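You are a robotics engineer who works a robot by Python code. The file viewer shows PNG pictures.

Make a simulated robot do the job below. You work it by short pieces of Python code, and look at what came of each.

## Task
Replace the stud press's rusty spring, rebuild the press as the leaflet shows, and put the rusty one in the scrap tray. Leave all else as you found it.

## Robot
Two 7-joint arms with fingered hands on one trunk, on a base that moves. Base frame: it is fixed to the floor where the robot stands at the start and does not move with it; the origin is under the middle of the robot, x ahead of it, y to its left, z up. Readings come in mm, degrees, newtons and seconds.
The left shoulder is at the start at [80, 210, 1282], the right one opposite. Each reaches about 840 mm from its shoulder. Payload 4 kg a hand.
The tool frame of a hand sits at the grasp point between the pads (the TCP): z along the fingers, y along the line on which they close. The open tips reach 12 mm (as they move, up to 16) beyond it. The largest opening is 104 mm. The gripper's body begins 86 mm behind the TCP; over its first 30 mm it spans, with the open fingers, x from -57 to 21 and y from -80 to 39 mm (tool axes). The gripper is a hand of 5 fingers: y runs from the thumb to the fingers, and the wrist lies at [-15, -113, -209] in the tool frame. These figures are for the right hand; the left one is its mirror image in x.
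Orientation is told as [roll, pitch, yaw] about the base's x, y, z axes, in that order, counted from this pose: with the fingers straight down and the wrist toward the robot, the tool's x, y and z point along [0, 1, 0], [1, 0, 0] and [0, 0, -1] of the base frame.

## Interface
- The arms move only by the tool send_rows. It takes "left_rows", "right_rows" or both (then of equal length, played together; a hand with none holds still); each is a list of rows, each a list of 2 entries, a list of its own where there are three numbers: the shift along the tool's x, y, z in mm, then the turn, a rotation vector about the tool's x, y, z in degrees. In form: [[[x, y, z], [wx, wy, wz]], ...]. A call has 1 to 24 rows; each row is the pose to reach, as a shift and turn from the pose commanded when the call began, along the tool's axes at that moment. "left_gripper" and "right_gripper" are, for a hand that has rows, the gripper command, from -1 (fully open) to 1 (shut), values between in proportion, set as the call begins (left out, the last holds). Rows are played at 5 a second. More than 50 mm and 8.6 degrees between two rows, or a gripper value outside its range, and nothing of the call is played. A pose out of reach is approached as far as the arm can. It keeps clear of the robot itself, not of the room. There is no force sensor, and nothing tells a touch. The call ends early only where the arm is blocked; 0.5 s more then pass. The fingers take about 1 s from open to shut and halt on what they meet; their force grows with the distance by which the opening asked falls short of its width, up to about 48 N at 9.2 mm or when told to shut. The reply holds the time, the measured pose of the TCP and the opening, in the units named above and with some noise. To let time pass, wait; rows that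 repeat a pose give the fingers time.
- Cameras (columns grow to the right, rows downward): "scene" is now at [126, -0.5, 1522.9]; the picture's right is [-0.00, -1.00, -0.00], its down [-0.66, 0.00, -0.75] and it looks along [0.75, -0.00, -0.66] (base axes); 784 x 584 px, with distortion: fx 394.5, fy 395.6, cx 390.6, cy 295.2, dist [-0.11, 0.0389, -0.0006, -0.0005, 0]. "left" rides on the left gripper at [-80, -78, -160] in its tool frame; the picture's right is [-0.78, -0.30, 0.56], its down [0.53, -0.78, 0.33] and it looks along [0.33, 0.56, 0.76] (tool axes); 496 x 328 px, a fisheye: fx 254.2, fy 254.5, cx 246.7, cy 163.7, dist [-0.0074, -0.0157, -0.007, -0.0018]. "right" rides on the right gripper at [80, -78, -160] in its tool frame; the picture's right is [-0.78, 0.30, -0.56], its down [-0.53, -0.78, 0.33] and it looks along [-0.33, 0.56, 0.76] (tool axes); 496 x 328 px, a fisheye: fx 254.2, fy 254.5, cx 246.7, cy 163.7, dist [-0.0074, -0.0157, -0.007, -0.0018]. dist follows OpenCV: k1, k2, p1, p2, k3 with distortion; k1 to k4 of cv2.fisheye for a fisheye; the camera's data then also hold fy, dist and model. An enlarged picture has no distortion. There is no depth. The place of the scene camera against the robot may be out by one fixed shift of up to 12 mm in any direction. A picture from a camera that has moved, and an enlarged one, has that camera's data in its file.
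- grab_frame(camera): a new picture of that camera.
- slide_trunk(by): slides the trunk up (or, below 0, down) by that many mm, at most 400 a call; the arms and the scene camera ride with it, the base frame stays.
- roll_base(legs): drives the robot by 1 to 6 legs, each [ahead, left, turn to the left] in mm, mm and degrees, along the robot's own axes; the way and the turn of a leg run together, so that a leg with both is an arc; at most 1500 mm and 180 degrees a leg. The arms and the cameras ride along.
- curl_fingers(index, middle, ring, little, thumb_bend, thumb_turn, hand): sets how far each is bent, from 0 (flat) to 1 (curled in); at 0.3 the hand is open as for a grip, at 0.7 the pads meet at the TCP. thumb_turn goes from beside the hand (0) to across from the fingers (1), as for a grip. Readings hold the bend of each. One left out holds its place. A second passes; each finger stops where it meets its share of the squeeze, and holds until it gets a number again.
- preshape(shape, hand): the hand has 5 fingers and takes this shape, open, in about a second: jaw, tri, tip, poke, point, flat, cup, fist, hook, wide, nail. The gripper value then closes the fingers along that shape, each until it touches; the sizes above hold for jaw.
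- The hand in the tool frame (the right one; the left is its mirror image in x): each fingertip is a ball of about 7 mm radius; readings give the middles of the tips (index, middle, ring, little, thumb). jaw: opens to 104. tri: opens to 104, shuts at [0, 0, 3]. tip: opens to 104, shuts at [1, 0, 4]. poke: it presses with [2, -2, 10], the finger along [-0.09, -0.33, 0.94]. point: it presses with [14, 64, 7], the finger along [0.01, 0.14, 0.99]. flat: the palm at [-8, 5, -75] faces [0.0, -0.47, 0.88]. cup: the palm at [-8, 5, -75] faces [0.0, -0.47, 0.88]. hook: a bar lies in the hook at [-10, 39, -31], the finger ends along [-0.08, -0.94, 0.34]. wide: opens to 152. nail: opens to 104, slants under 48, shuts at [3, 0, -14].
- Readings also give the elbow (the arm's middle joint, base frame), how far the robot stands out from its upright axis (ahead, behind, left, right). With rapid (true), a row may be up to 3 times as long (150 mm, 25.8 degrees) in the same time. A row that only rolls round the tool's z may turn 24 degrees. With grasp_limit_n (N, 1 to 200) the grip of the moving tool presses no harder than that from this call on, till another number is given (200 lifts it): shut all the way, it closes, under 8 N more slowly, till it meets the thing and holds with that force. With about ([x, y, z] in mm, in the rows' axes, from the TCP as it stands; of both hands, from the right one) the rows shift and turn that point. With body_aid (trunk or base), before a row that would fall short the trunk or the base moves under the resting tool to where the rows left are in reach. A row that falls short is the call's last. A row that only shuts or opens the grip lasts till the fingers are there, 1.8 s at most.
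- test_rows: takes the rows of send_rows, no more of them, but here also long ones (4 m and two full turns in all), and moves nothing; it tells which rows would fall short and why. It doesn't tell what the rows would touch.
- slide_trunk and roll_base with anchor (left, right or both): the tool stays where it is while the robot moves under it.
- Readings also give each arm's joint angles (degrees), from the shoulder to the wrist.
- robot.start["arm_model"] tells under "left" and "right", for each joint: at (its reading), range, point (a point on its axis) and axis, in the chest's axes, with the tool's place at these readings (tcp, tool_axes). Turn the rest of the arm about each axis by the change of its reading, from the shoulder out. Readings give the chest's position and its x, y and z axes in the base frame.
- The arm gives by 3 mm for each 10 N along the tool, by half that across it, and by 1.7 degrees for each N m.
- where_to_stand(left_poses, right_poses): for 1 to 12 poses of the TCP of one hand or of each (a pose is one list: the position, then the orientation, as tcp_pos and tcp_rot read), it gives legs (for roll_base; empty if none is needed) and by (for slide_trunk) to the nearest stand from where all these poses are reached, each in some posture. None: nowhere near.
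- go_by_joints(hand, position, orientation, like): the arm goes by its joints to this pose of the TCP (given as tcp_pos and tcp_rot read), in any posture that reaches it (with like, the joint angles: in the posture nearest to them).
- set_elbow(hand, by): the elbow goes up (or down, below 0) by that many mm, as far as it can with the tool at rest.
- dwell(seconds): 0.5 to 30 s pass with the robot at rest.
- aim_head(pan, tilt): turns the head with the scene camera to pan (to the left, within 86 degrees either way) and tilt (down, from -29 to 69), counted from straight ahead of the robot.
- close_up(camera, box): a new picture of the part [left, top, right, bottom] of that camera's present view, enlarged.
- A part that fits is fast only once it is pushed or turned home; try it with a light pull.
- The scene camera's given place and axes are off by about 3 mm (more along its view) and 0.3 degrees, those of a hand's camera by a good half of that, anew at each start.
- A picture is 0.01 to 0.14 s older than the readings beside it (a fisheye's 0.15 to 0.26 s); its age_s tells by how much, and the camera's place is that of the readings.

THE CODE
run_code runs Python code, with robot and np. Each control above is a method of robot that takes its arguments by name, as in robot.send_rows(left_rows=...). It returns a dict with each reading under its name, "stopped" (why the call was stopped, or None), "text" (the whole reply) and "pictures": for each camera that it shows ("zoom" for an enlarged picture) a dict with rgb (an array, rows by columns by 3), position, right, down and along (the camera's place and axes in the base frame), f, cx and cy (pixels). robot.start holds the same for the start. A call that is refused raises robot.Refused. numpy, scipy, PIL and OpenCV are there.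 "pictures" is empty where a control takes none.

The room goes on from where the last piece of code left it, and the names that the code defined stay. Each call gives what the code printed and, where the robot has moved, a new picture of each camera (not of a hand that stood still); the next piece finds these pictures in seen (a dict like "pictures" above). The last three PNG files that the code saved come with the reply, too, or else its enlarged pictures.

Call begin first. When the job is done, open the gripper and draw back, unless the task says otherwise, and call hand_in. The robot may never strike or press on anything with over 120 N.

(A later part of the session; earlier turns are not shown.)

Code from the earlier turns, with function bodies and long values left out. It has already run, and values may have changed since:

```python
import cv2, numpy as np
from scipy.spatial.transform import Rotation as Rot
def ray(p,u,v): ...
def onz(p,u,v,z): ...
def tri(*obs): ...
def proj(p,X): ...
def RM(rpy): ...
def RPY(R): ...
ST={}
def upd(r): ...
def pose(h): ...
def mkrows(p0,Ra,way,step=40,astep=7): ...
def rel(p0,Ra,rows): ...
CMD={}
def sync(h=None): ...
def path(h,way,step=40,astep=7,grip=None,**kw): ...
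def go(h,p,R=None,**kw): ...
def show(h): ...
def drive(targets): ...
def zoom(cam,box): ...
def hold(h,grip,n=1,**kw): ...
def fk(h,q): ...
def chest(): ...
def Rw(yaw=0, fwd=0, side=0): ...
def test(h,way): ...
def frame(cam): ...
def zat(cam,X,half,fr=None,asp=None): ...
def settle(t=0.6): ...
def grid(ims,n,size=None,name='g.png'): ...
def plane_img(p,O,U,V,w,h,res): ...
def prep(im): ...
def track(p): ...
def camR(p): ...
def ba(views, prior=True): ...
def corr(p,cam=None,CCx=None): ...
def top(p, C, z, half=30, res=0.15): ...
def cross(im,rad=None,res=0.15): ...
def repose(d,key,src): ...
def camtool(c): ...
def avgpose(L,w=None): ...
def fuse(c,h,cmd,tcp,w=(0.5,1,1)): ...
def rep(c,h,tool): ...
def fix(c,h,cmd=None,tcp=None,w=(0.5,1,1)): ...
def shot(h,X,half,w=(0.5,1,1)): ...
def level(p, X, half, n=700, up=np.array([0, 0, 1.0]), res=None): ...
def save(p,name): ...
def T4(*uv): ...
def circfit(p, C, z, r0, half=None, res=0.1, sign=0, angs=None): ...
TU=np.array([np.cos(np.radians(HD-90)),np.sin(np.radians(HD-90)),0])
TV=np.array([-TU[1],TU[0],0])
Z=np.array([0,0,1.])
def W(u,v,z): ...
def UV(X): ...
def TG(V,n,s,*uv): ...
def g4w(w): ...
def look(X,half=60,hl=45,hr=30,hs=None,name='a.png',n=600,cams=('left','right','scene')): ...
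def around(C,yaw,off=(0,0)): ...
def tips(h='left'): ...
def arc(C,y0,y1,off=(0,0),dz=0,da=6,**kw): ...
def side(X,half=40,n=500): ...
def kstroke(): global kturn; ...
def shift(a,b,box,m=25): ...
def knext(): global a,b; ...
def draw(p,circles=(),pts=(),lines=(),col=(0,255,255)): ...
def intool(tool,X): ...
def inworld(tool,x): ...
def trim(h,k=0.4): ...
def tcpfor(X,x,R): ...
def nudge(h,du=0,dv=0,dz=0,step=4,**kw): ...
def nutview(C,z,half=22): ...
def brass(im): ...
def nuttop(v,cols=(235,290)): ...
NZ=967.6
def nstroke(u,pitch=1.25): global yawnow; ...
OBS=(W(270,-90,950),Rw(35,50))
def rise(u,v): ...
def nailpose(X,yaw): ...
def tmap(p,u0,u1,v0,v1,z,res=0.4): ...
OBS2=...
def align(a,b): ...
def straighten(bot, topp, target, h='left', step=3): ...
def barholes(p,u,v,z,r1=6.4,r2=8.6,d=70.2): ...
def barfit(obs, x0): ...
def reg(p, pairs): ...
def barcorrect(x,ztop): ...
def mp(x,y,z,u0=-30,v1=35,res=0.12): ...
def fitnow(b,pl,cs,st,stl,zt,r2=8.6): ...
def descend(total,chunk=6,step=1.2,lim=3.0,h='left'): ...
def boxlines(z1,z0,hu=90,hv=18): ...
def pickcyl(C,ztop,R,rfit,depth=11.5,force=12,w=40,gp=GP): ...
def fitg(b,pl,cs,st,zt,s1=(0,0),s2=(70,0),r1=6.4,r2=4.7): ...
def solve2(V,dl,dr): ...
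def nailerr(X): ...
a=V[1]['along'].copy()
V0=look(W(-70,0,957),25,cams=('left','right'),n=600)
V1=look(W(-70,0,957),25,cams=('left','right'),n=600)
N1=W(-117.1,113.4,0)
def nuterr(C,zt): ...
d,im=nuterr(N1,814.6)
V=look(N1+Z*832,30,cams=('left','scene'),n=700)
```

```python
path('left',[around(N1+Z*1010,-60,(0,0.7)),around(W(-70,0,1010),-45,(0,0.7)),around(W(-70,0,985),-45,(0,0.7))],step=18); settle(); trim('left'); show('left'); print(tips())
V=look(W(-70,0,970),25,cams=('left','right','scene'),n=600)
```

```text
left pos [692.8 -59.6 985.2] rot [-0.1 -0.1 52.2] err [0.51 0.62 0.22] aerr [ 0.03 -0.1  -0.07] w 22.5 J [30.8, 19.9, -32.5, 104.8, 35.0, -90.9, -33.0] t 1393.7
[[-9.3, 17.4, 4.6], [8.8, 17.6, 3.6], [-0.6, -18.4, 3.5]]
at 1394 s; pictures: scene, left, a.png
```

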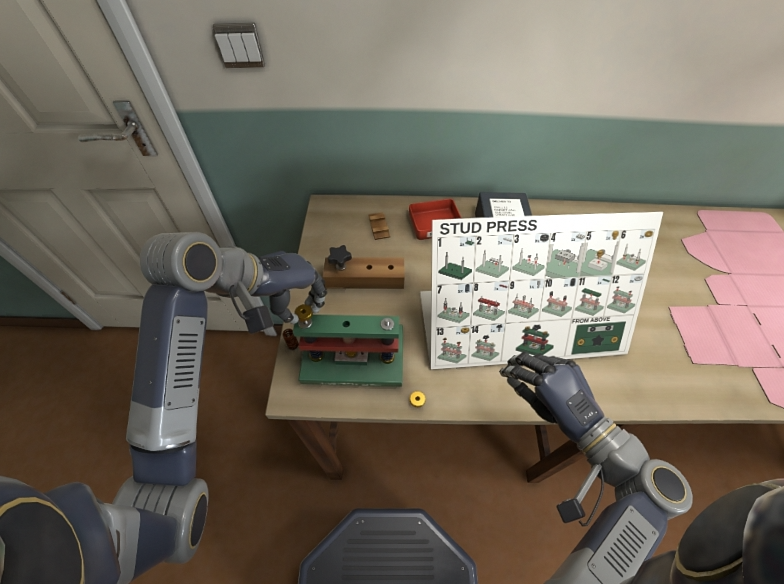

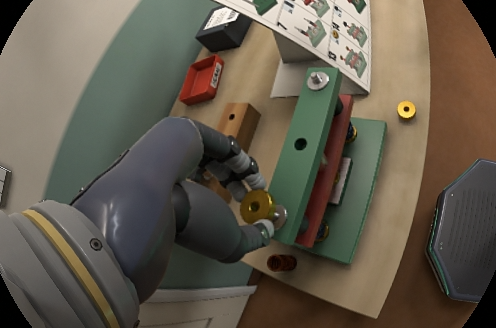

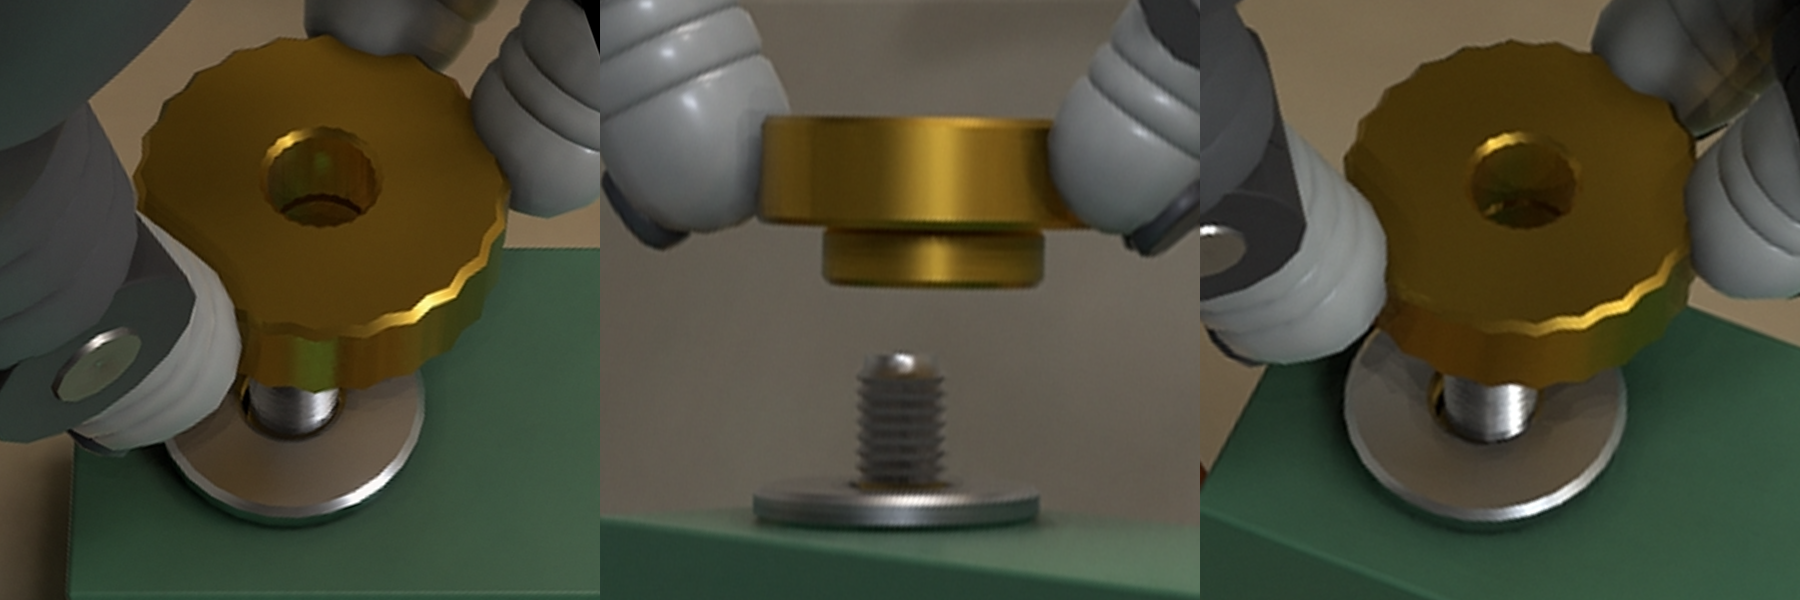

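```python
d=solve2(V,-2.0,-2.5)
go('left',CMD['left'][0]+d-Z*3.8,step=1.5); settle()
V=look(W(-70,0,970),25,cams=('left','right','scene'),n=600); show('left')
```

```text
move u,v -2.0 -1.63
left pos [689.9 -61.9 983.1] rot [-0.1 -0.1 52.2] err [-0.61  0.19  1.92] aerr [ 0.03 -0.1  -0.07] w 22.5 J [31.3, 19.2, -32.3, 104.9, 34.9, -90.7, -33.9] t 1395.3
at 1395 s; pictures: scene, left, a.png
```

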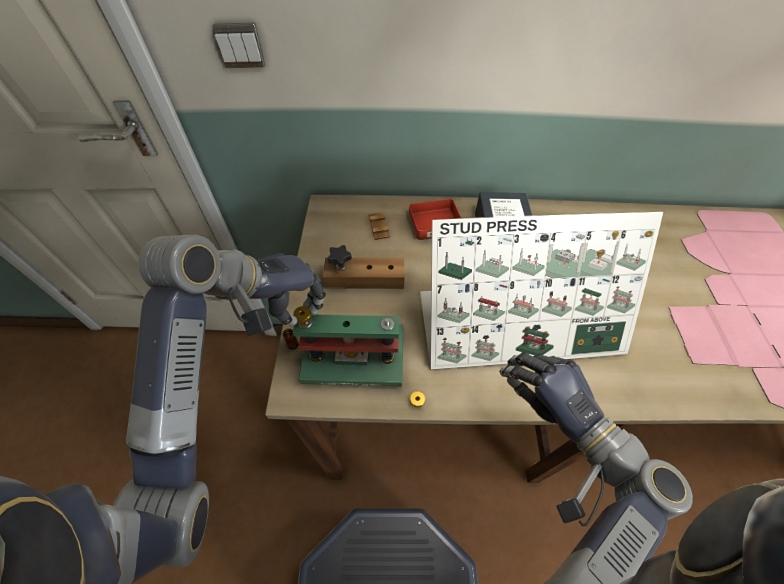

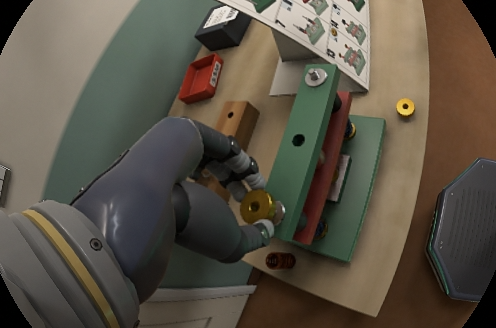

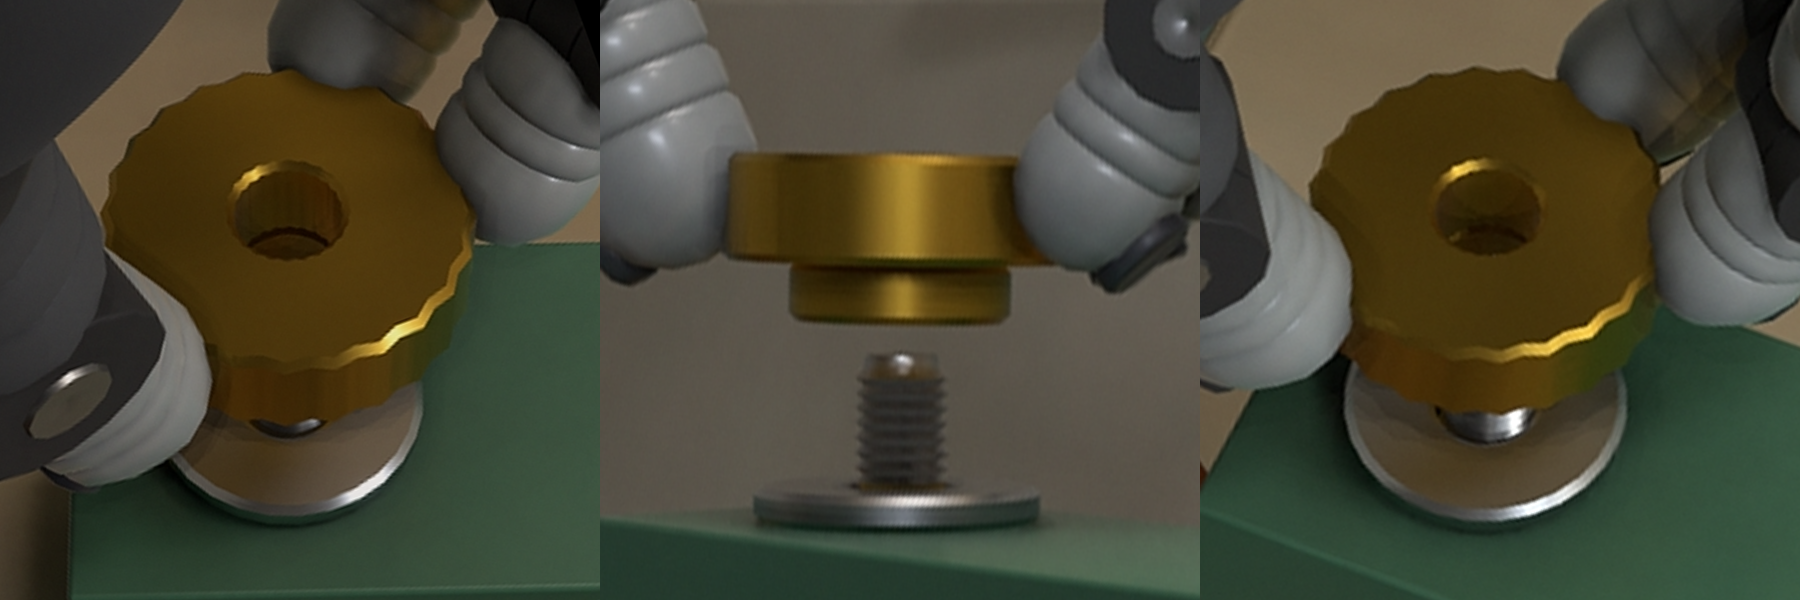

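```python
d=solve2(V,0.3,0.1)
go('left',CMD['left'][0]+d-Z*5.5,step=1); settle()
V0=look(W(-70,0,965),25,cams=('left','right','scene'),n=600); show('left')
nudge('left',dz=-4,step=0.8); settle()
V=look(W(-70,0,965),25,cams=('left','right','scene'),n=600); show('left')
grid(V0+V,3,None,'a.png')
```

```text
move u,v 0.3 -0.1
left pos [692.4 -63.6 978.6] rot [-0.1 -0.1 52.2] err [ 1.58 -1.45  2.92] aerr [ 0.03 -0.1  -0.07] w 22.4 J [31.4, 18.4, -32.5, 104.5, 34.5, -89.9, -34.6] t 1397.4
left pos [690.5 -61.8 973.7] rot [-0.1 -0.2 52.2] err [-0.32  0.35  2.02] aerr [ 0.1  -0.16 -0.07] w 22.0 J [31.5, 17.9, -32.4, 104.2, 34.4, -89.3, -35.2] t 1399.2
at 1399 s; pictures: scene, left, a.png
```

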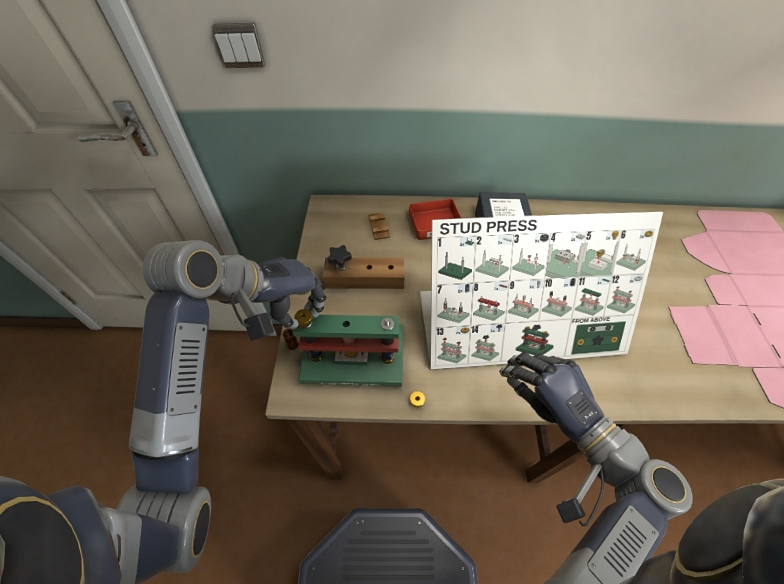

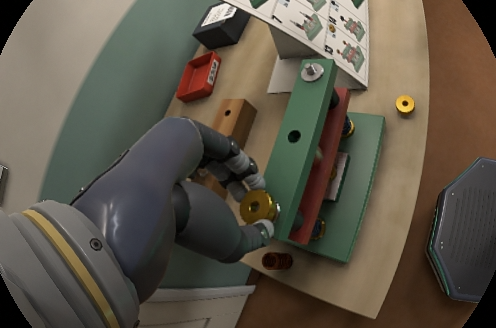

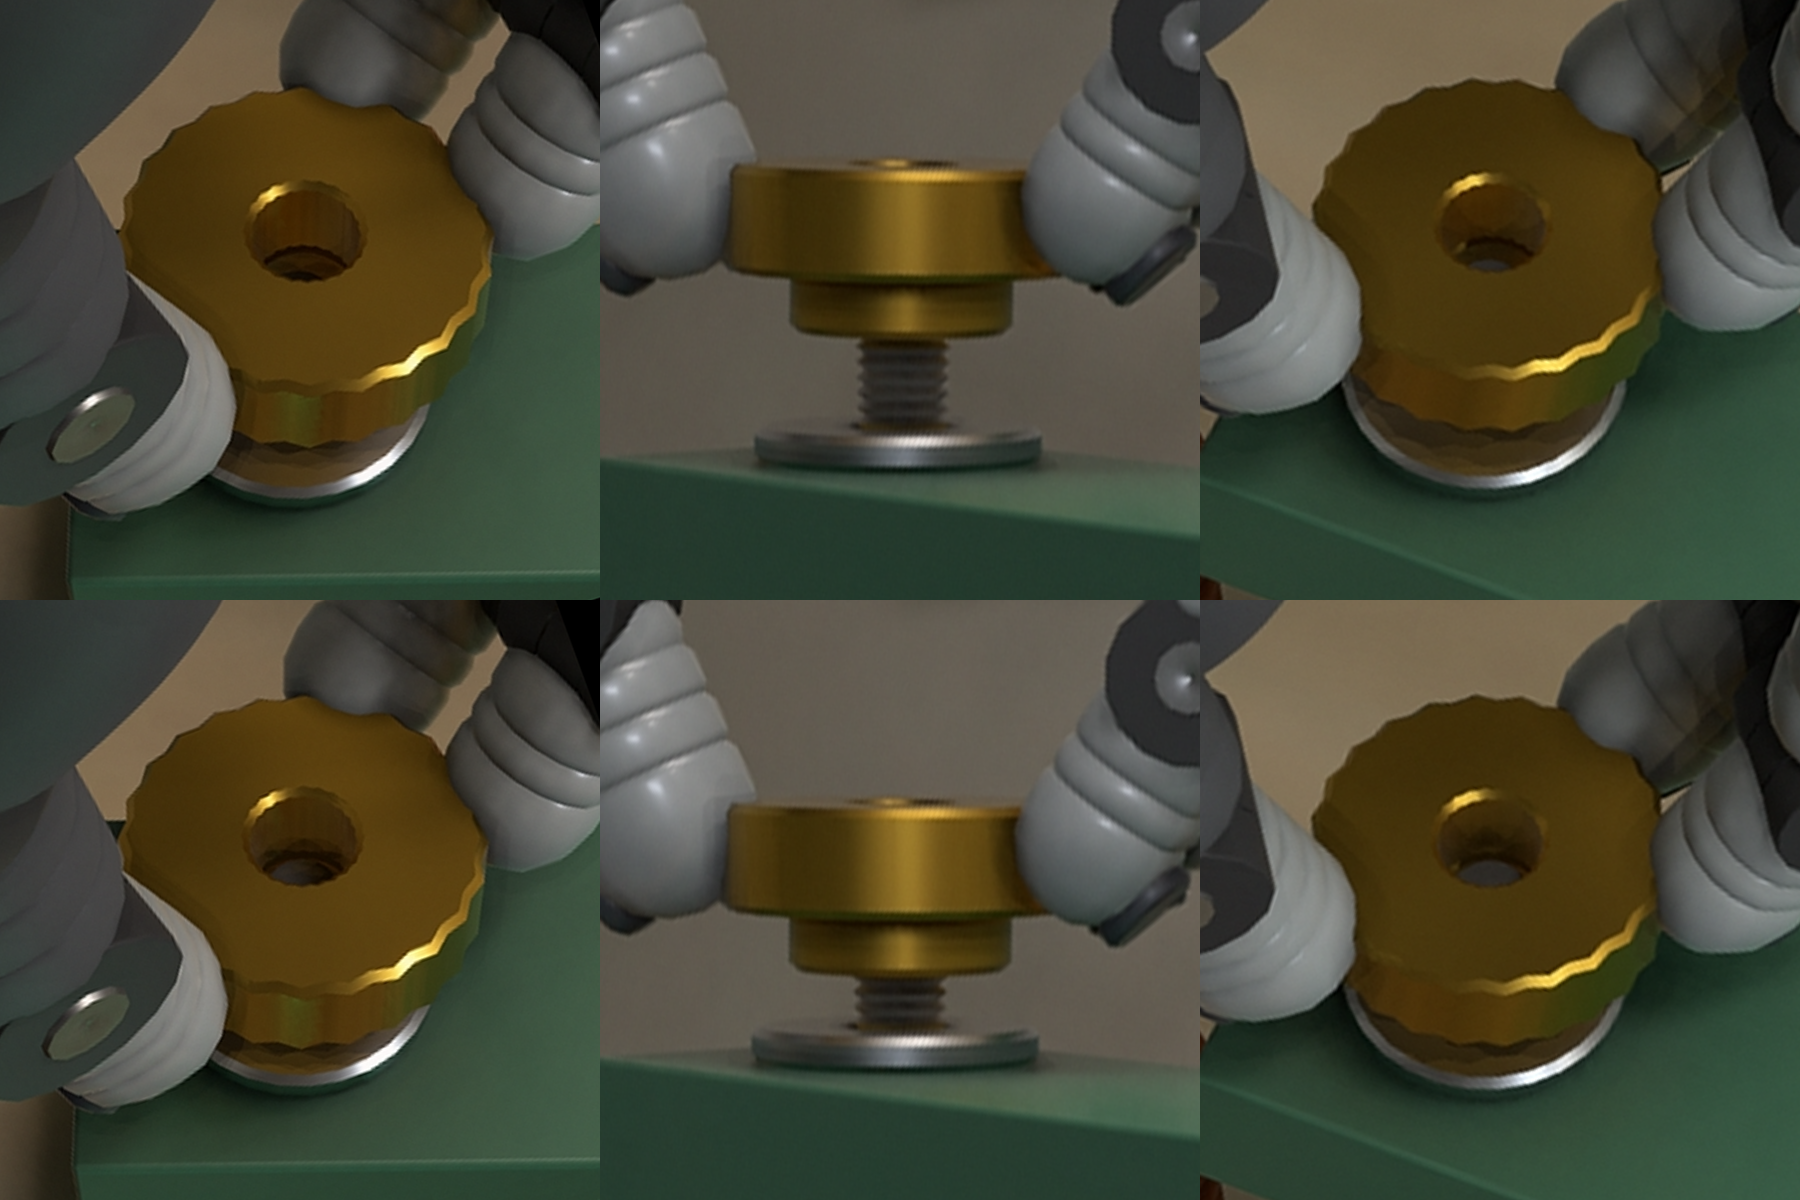

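```python
C=W(-70,0,CMD['left'][0][2]); off=(CMD['left'][1].T@(CMD['left'][0]-C))[:2]; print('off',off,C[2])
hold('left',1,2,grasp_limit_n=18)
arc(C,-45,-110,off,dz=-0.3,da=5); settle(); show('left'); print(tips())
v0=side(W(-70,0,962),30,440)
hold('left',g4w(42),3); settle(0.5); v1=side(W(-70,0,962),30,440)
zc=CMD['left'][0][2]
arc(W(-70,0,zc),-110,35,(0,0),da=8); settle(); v2=side(W(-70,0,962),30,440); show('left')
pl=shot('left',W(-70,0,973),32)
grid([v0,v1,v2,level(pl,W(-70,0,970),30,440)],4,None,'a.png')
```

```text
off [ 0.09 -1.27] 971.6793993886616
left pos [690.6 -61.2 973.5] rot [ -0.2   0.  -12.4] err [ 0.15 -0.37  2.12] aerr [-0.2   0.04  0.3 ] w 22.4 J [27.7, 41.9, -39.6, 74.1, 65.3, -108.7, -86.4] t 1403.3
[[-8.9, 17.3, 4.0], [9.9, 17.6, 3.5], [-0.3, -18.9, 3.4]]
left pos [692.3 -61.6 972.8] rot [  0.1  -0.1 132.2] err [ 0.63 -0.41  1.42] aerr [ 0.01  0.14 -0.1 ] w 43.6 J [11.2, 17.4, -41.2, 106.1, -22.0, -101.1, 56.4] t 1410.4
at 1410 s; pictures: scene, left, a.png
```

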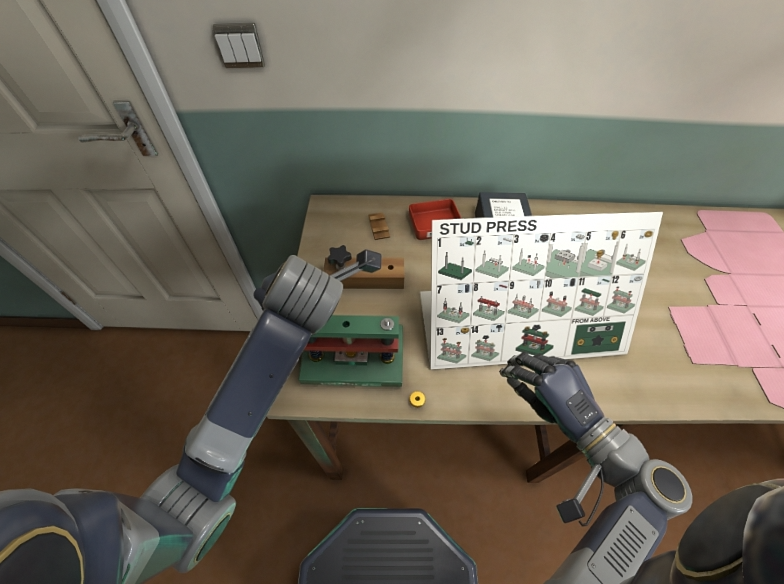

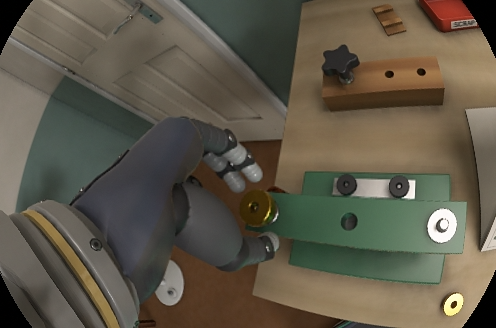

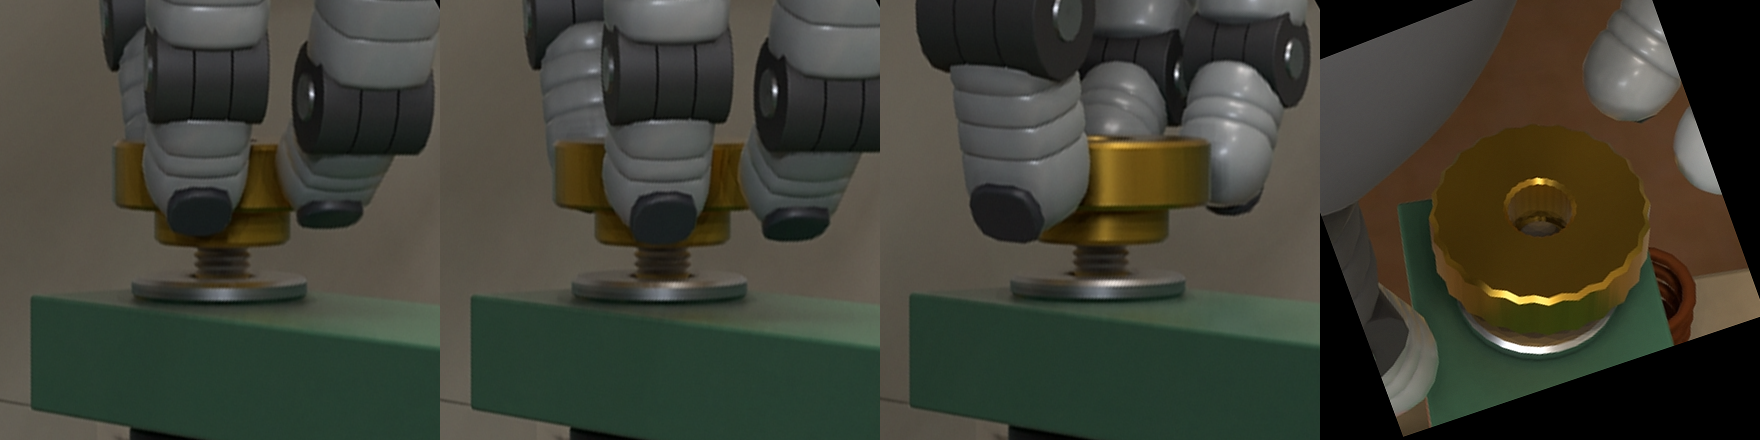

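```python
trim('left',0.6); print(UV(CMD['left'][0]))
REF={-70:v2}; H0={-70:4.5}; COL2={-70:(245,275),70:(250,290)}; BOX={-70:(10,290,200,435),70:(200,330,430,435)}
def height(u,v):
    s=shift(REF[u],v,BOX[u],m=15)
    return H0[u]+(nuttop(REF[u],COL2[u])-(nuttop(v,COL2[u])-s[1]))*60/440
tt={-70:65,70:0}; hh={-70:4.5}
def tight(u,force=18,a=35,b=-110,off=(0,0),da=7,press=0.3):
    # starts open at yaw a; turns clockwise; ends open at yaw a
    z=NZ+max(hh[u],0); dz=-1.25*(a-b)/360 if hh[u]>0.3 else 0
    go('left',*around(W(u,0,z),a,off),step=2)
    hold('left',1,4,grasp_limit_n=force)
    arc(W(u,0,z),a,b,off,dz=dz-press,da=da); tt[u]+=a-b
    settle(0.5); e=pose('left')[0]-CMD['left'][0]; ae=np.degrees(Rot.from_matrix(pose('left')[1]@CMD['left'][1].T).as_rotvec()); w=ST['left_grip_width']; tp=tips()
    hold('left',g4w(42),3)
    arc(W(u,0,z+dz),b,a,off,da=8); settle(0.5)
    v=side(W(u,0,962),30,440); hh[u]=height(u,v)
    print(tt[u],'h',round(hh[u],2),'w',w,'err',e.round(1),'aerr',ae.round(2),tp)
    return v
vs=[tight(-70) for i in range(3)]
grid([v2]+vs,4,None,'a.png')
```

```text
[-69.62  -0.15 971.92]
210 h 4.0 w 22.7 err [-0.3  0.5  1.4] aerr [ 0.08 -0.12  0.  ] [[-8.8, 17.7, 3.1], [9.1, 18.0, 3.4], [-1.4, -20.3, 3.1]]
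355 h 3.49 w 20.6 err [0.5 0.3 0.5] aerr [-0.21 -0.47  0.1 ] [[-7.8, 15.2, 4.6], [10.4, 17.1, 3.7], [1.4, -20.2, 2.9]]
500 h 2.99 w 20.9 err [-1.7  0.5  0.9] aerr [ 0.13 -0.34  0.3 ] [[-8.9, 16.5, 4.8], [8.9, 17.0, 3.6], [0.0, -18.9, 2.9]]
at 1452 s; pictures: scene, a.png
```

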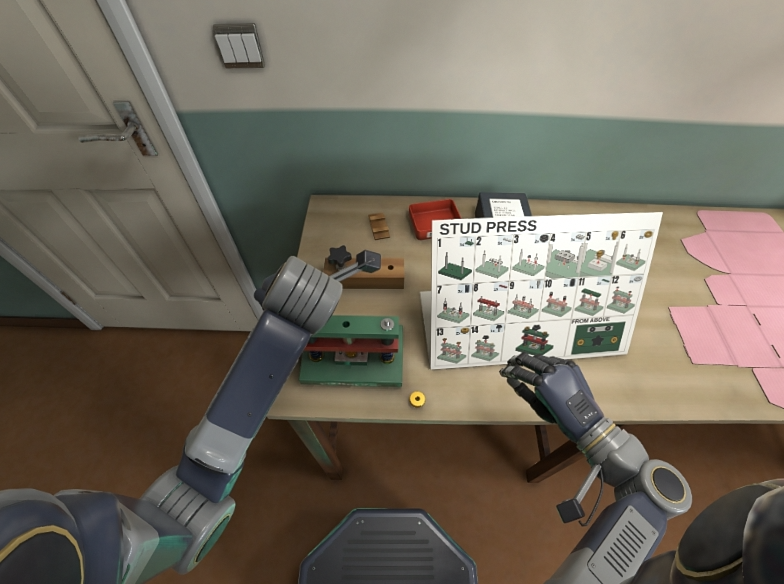

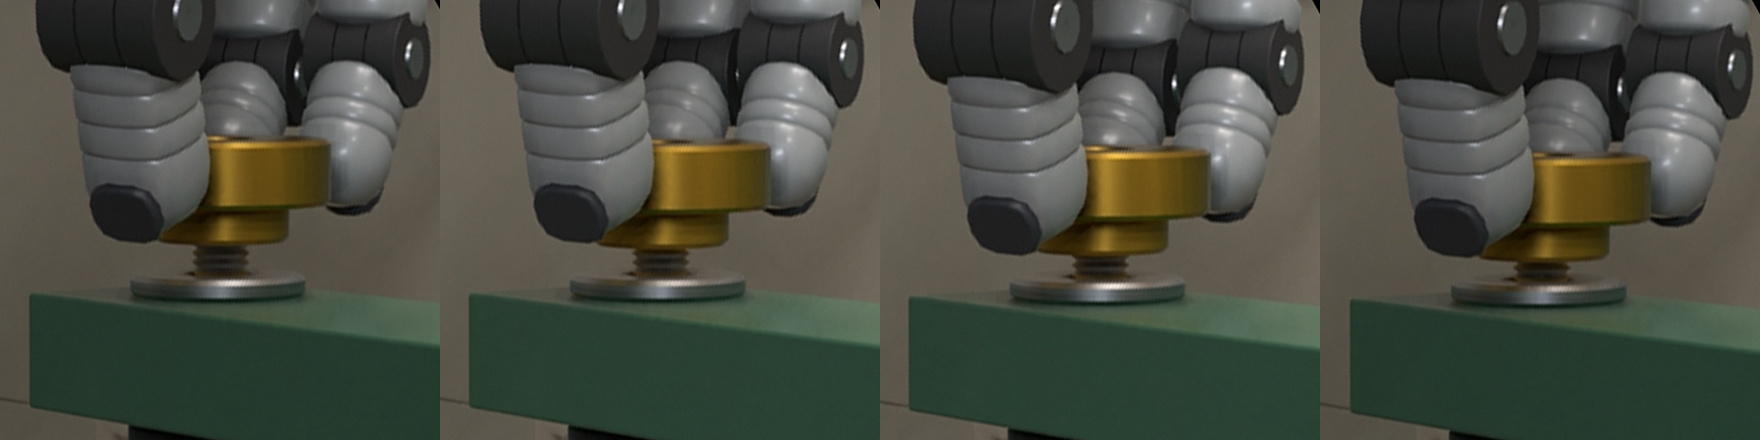

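```python
vs=[]
for i in range(8):
    h0=hh[-70]; vs.append(tight(-70))
    if h0-hh[-70]<0.3: break
grid(vs,4,None,'a.png')
```

```text
645 h 2.39 w 20.8 err [-0.7  0.8  0.7] aerr [-0.02 -0.1  -0.1 ] [[-8.5, 16.7, 3.4], [9.2, 17.2, 3.6], [-0.2, -20.5, 3.0]]
790 h 1.99 w 22.2 err [ 0.  -1.4  0.8] aerr [-0.04 -0.2  -0.1 ] [[-9.1, 16.3, 3.7], [7.9, 17.9, 2.8], [0.3, -18.8, 2.0]]
935 h 1.45 w 20.7 err [-0.5 -1.   0.2] aerr [-0.02 -0.1   0.2 ] [[-9.2, 17.0, 3.9], [8.5, 17.2, 4.2], [-0.4, -20.2, 2.6]]
1080 h 0.99 w 22.0 err [-1.2  0.6  1.2] aerr [ 0.15 -0.24 -0.2 ] [[-8.9, 17.6, 3.3], [9.3, 17.3, 4.0], [1.0, -18.8, 2.8]]
1225 h 0.5 w 18.5 err [-0.6 -1.1 -0.3] aerr [-0.16 -0.27 -0.  ] [[-8.7, 16.1, 4.0], [8.4, 18.2, 4.1], [0.2, -18.8, 3.0]]
1370 h -0.04 w 20.9 err [ 0.  -1.5  1.3] aerr [ 0.1  -0.02  0.2 ] [[-9.0, 16.4, 4.0], [9.2, 17.4, 4.2], [-0.3, -20.5, 3.1]]
1515 h -0.39 w 20.8 err [ 0.5 -0.5  1.1] aerr [-0.06 -0.29  0.4 ] [[-9.0, 17.0, 3.8], [9.9, 18.3, 3.1], [-1.3, -19.6, 3.1]]
1660 h -0.44 w 9.6 err [ 4.8 -5.  -0.4] aerr [-0.23 -0.56 -0.5 ] [[-9.2, 7.9, 2.8], [9.2, 12.8, 3.2], [-13.3, -0.5, -1.7]]
at 1564 s; pictures: scene, left, a.png
```

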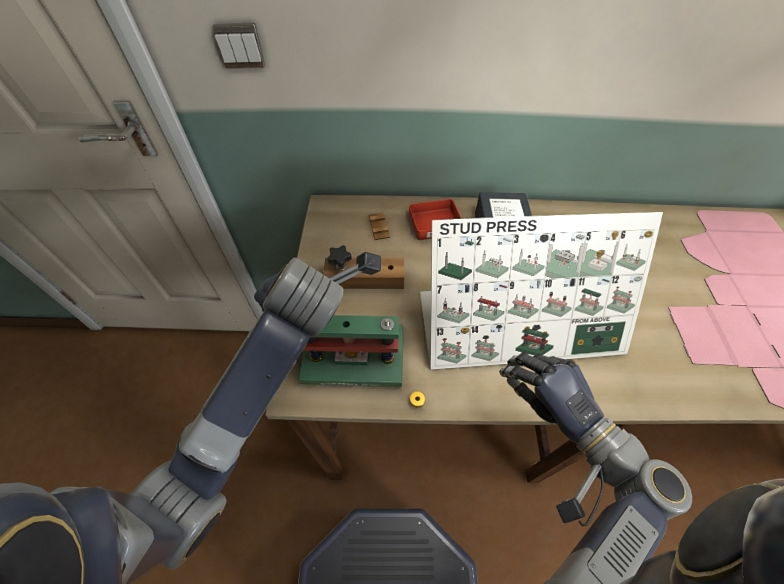

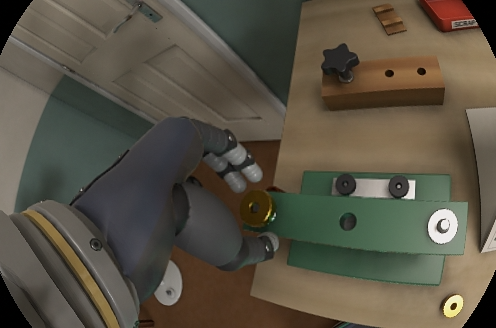

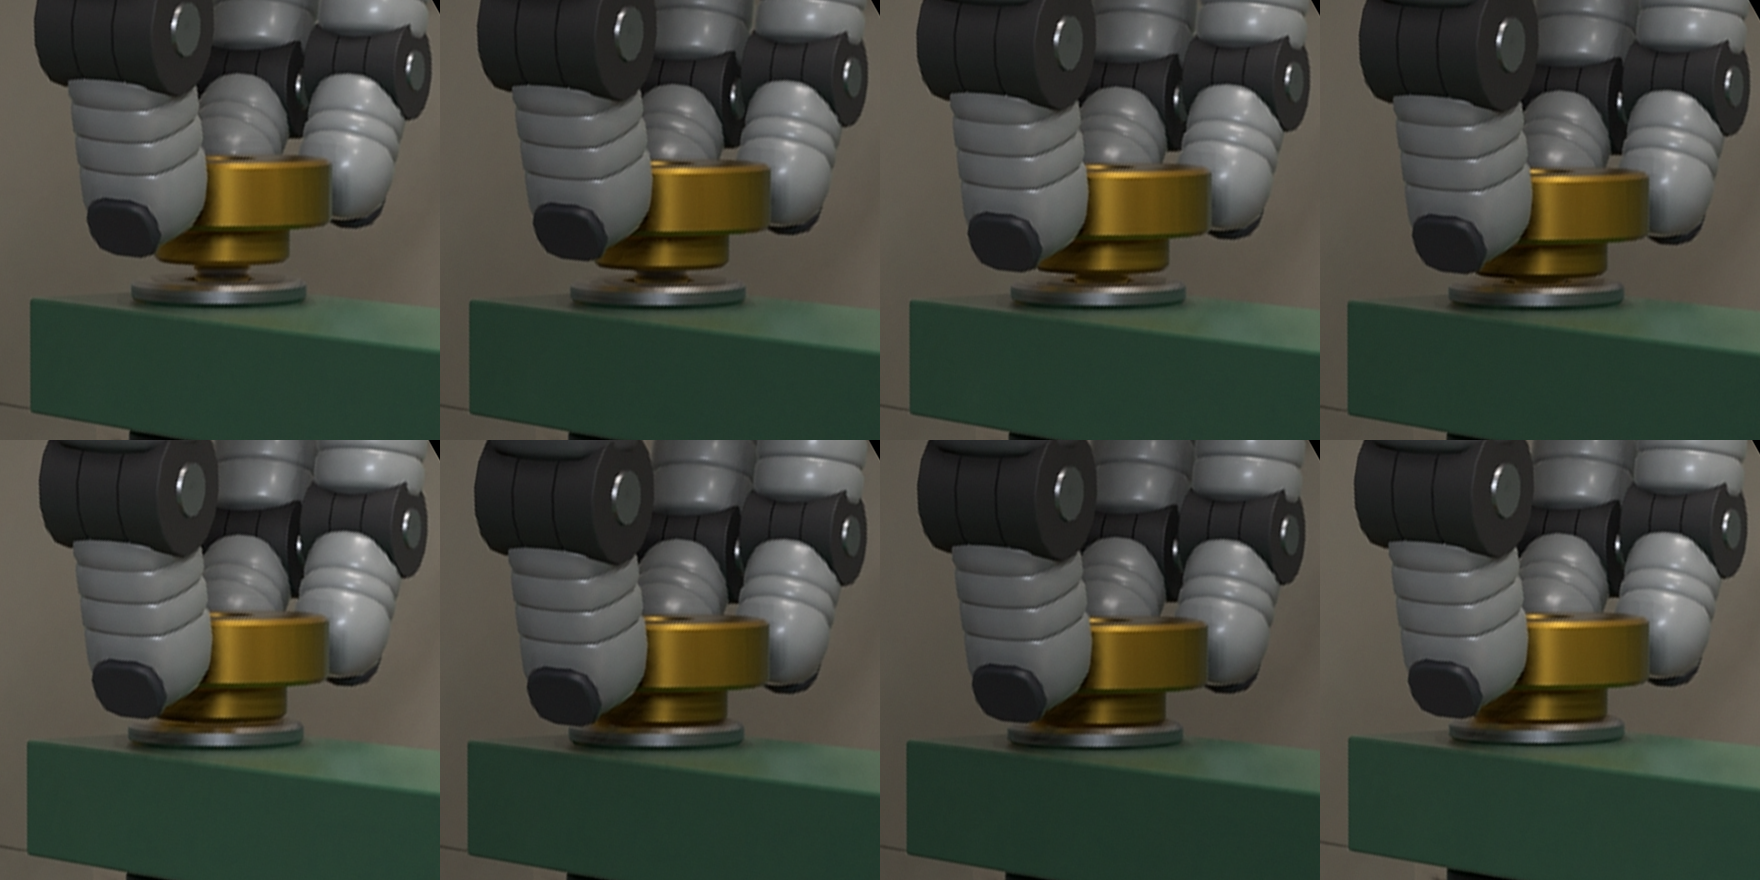

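```python
nudge('left',dz=45,step=10)
vL=side(W(-70,0,962),30,600)
go('right',*OBS2,step=35)
N2=W(128.2,-79.6,0)
path('left',[around(W(-20,-30,1015),0),around(N2+Z*1010,-10),around(N2+Z*(814.8+60),-10),around(N2+Z*(814.8+22),-10)],step=22); settle(); trim('left'); trim('right'); show('left'); print(tips())
def nuterr(C,zt):
    p=shot('left',C+Z*zt,32); cf=circfit(p,C,zt,4.8); co=circfit(p,C,zt,14.4); n=inworld(p['tool'],[0,0.5,0]); d=np.array([*(cf[:2]+co[:2])/2,n[2]])-n
    print('hole',UV([*cf[:2],0]),cf[2].round(2),'rim',UV([*co[:2],0]),co[2].round(2),'grip',UV(n),'corr',(d@TU).round(2),(d@TV).round(2))
    return d,cross(top(p,cf,zt,30,0.1),[4.8,14.5],0.1)
d,im=nuterr(N2,814.8); grid([vL,im],2,None,'b.png')
```

```text
left pos [ 898.6 -115.7  837.6] rot [ 0.1 -0.1 87.4] err [ 0.24 -0.85  0.86] aerr [0.06 0.07 0.03] w 43.1 J [7.7, 7.2, -64.5, 89.5, -21.5, -67.4, 51.0] t 1573.4
[[-9.2, 28.0, 4.1], [9.0, 28.2, 4.5], [-0.7, -29.1, 3.1]]
hole [128.45 -79.92   0.  ] 4.81 rim [128.59 -80.43   0.  ] 14.58 grip [128.28 -78.85 836.66] corr 0.24 -1.32
at 1573 s; pictures: scene, right, left, b.png
```

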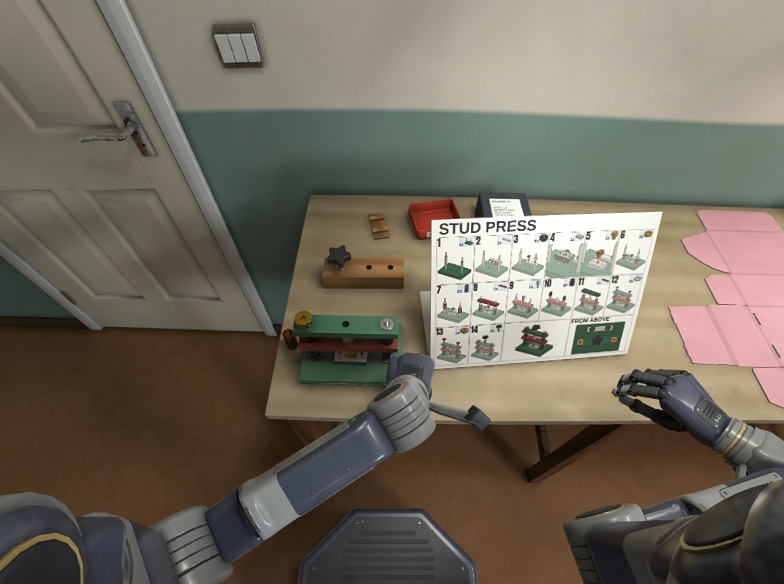

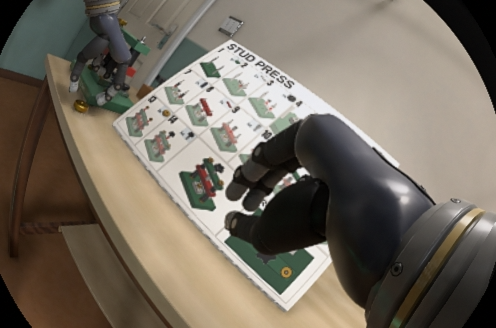

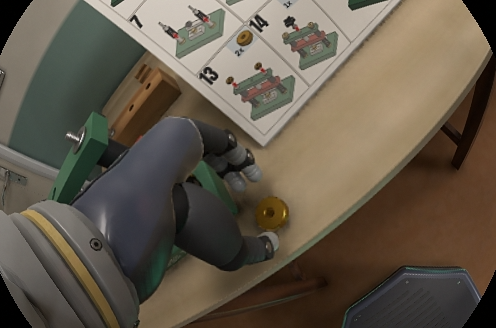

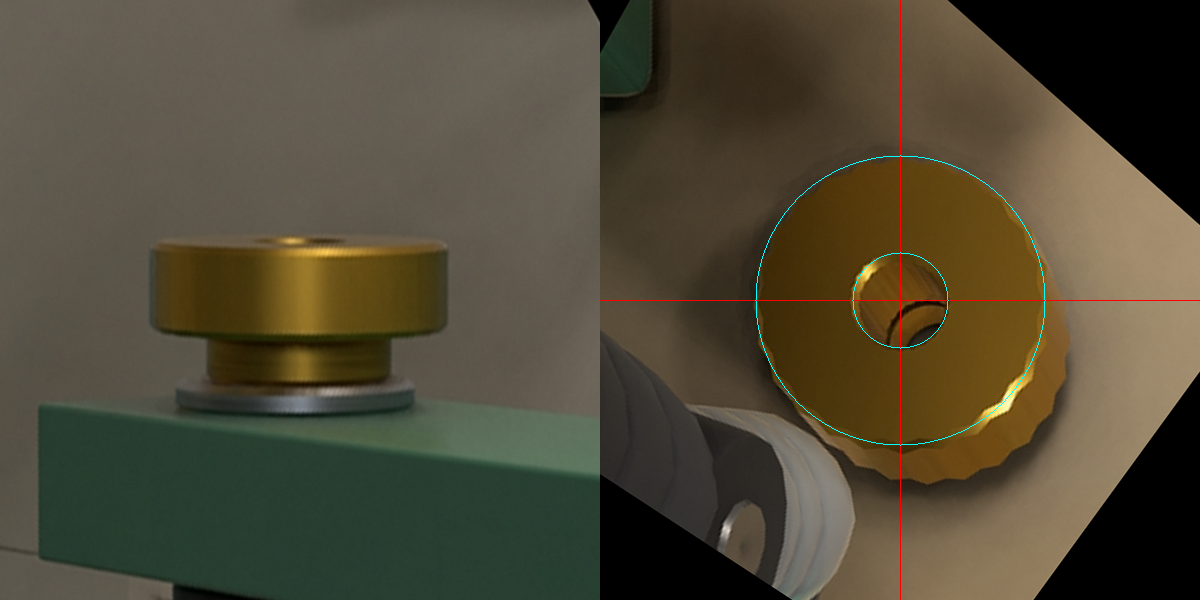

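```python
go('left',CMD['left'][0]+d*0.7,step=3); nudge('left',dz=-22.7,step=5); settle(); show('left')
hold('left',1,8,grasp_limit_n=4); hold('left',1,3,grasp_limit_n=14); settle(); print(tips(),ST['left_grip_width'])
nudge('left',dz=25,step=4); settle(); print(tips(),ST['left_grip_width']); show('left')
V=look(N2+Z*832,30,cams=('left','right'),n=600)
```

```text
left pos [ 898.4 -116.1  815.4] rot [ 0.1 -0.1 87.4] err [-0.24 -0.35  1.36] aerr [0.06 0.07 0.03] w 43.1 J [7.8, 6.2, -64.3, 85.8, -23.1, -63.5, 52.5] t 1576.1
[[-9.0, 17.3, 4.0], [8.2, 17.0, 3.8], [-0.1, -19.2, 3.3]] 19.7
[[-9.0, 17.3, 4.0], [8.2, 17.0, 3.8], [-0.1, -19.2, 3.3]] 19.5
left pos [ 899.9 -116.9  840.2] rot [ 0.1 -0.1 87.4] err [ 1.26 -1.15  1.16] aerr [0.06 0.07 0.03] w 19.5 J [7.1, 6.9, -63.9, 90.2, -21.8, -68.0, 50.7] t 1582.5
at 1583 s; pictures: scene, left, a.png
```

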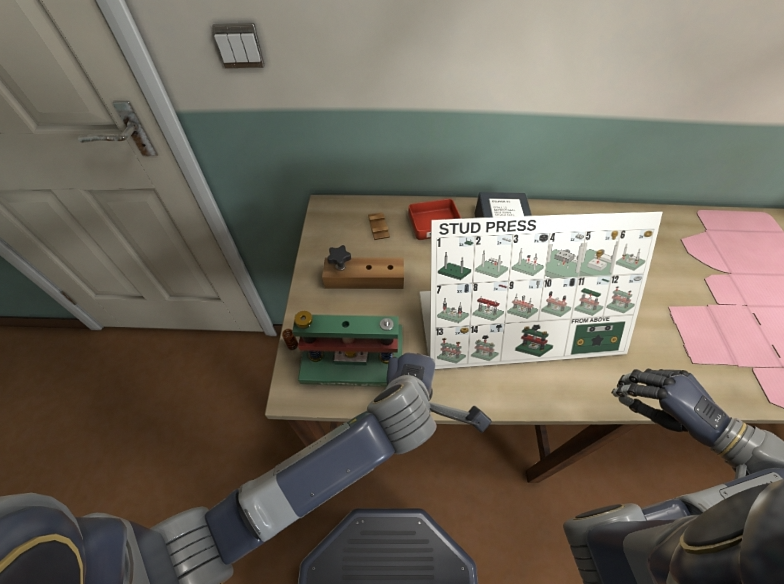

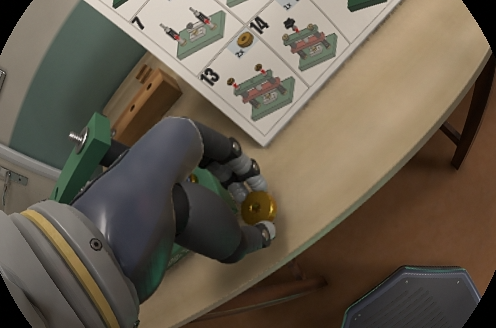

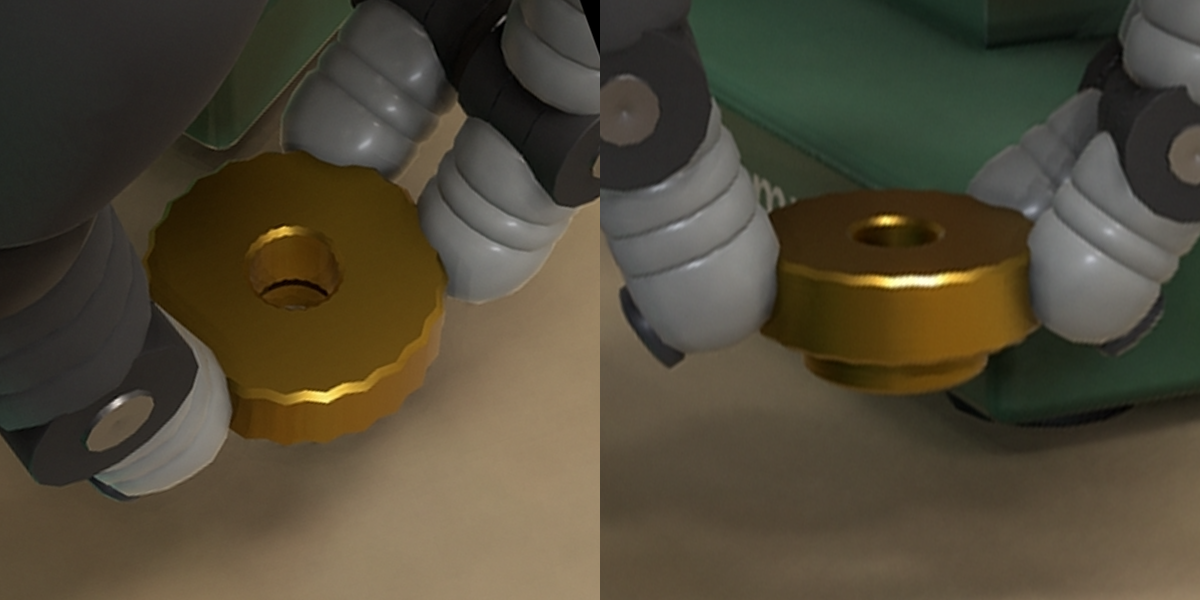

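```python
path('left',[around(N2+Z*1010,-10),around(W(70,0,1010),-45,(0,-0.7)),around(W(70,0,984),-45,(0,-0.7))],step=18)
go('right',*OBS,step=35); settle(); trim('left'); trim('right'); show('left'); print(tips())
V=look(W(70,0,970),25,cams=('left','right','scene'),n=600)
```

```text
left pos [830.1 -44.2 984.6] rot [ 0.1 -0.2 52.4] err [ 0.11 -0.19  0.4 ] aerr [ 0.16 -0.02  0.07] w 20.0 J [21.5, 29.4, -55.1, 101.4, 28.9, -79.4, -3.4] t 1589.5
[[-9.0, 17.3, 4.0], [8.2, 17.0, 3.8], [-0.1, -19.2, 3.3]]
at 1590 s; pictures: scene, right, left, a.png
```

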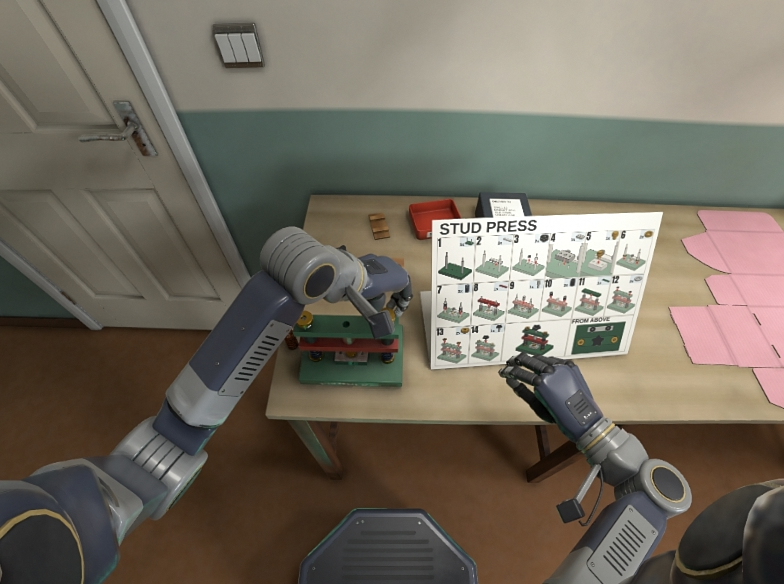

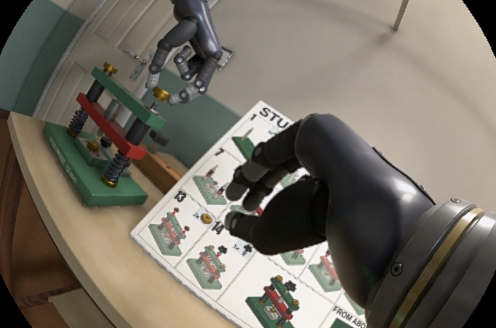

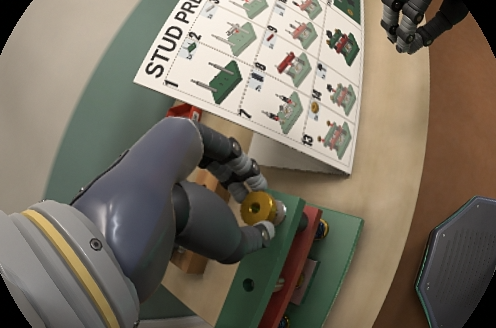

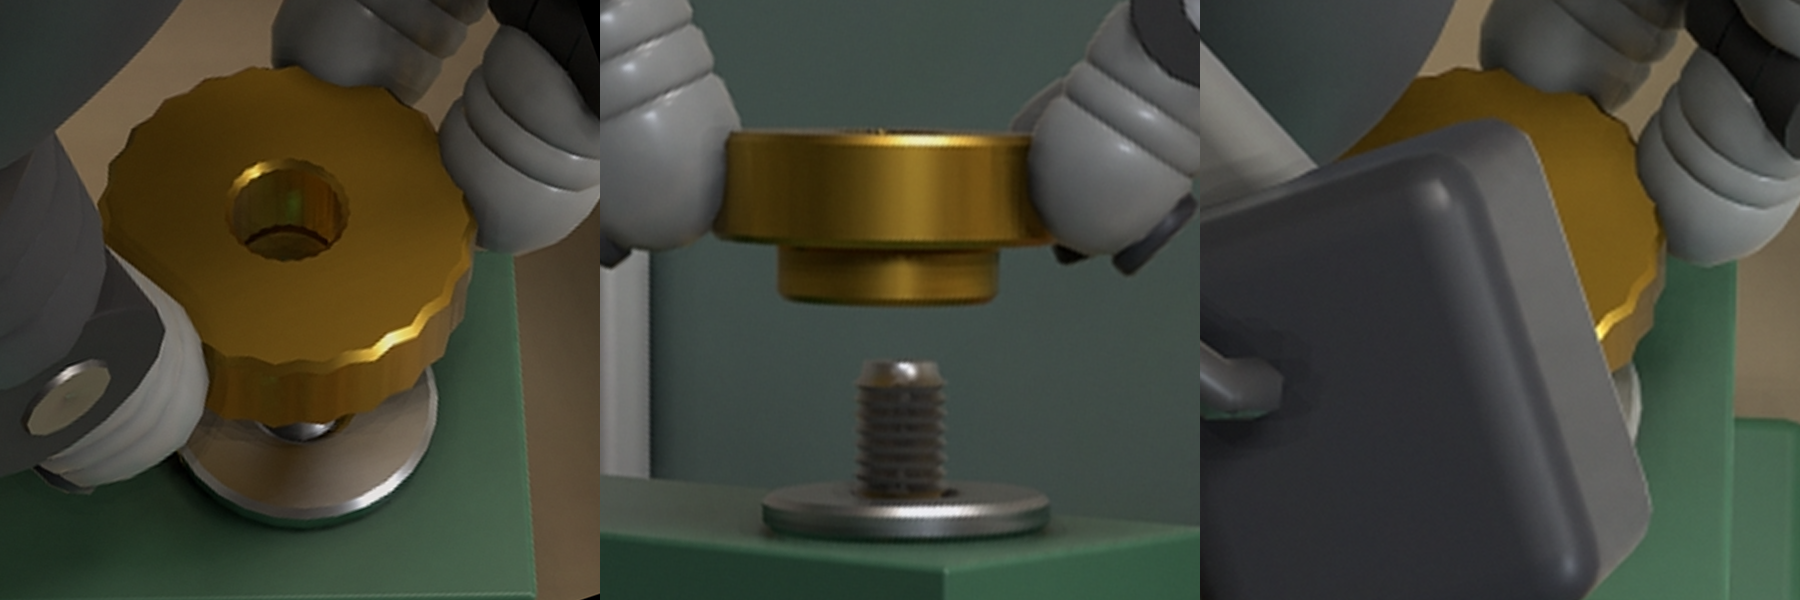

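```python
d=solve2(V,0.75,0.95)
go('left',CMD['left'][0]+d-Z*3.5,step=1.5); settle()
V=look(W(70,0,970),25,cams=('left','right'),n=600); show('left')
```

```text
move u,v 0.76 0.57
left pos [829.2 -43.5 980.8] rot [ 0.1 -0.2 52.4] err [-1.47 -0.15  0.1 ] aerr [ 0.16 -0.02  0.07] w 20.0 J [21.6, 29.1, -55.2, 100.8, 28.8, -78.8, -3.7] t 1590.9
at 1591 s; pictures: scene, left, a.png
```

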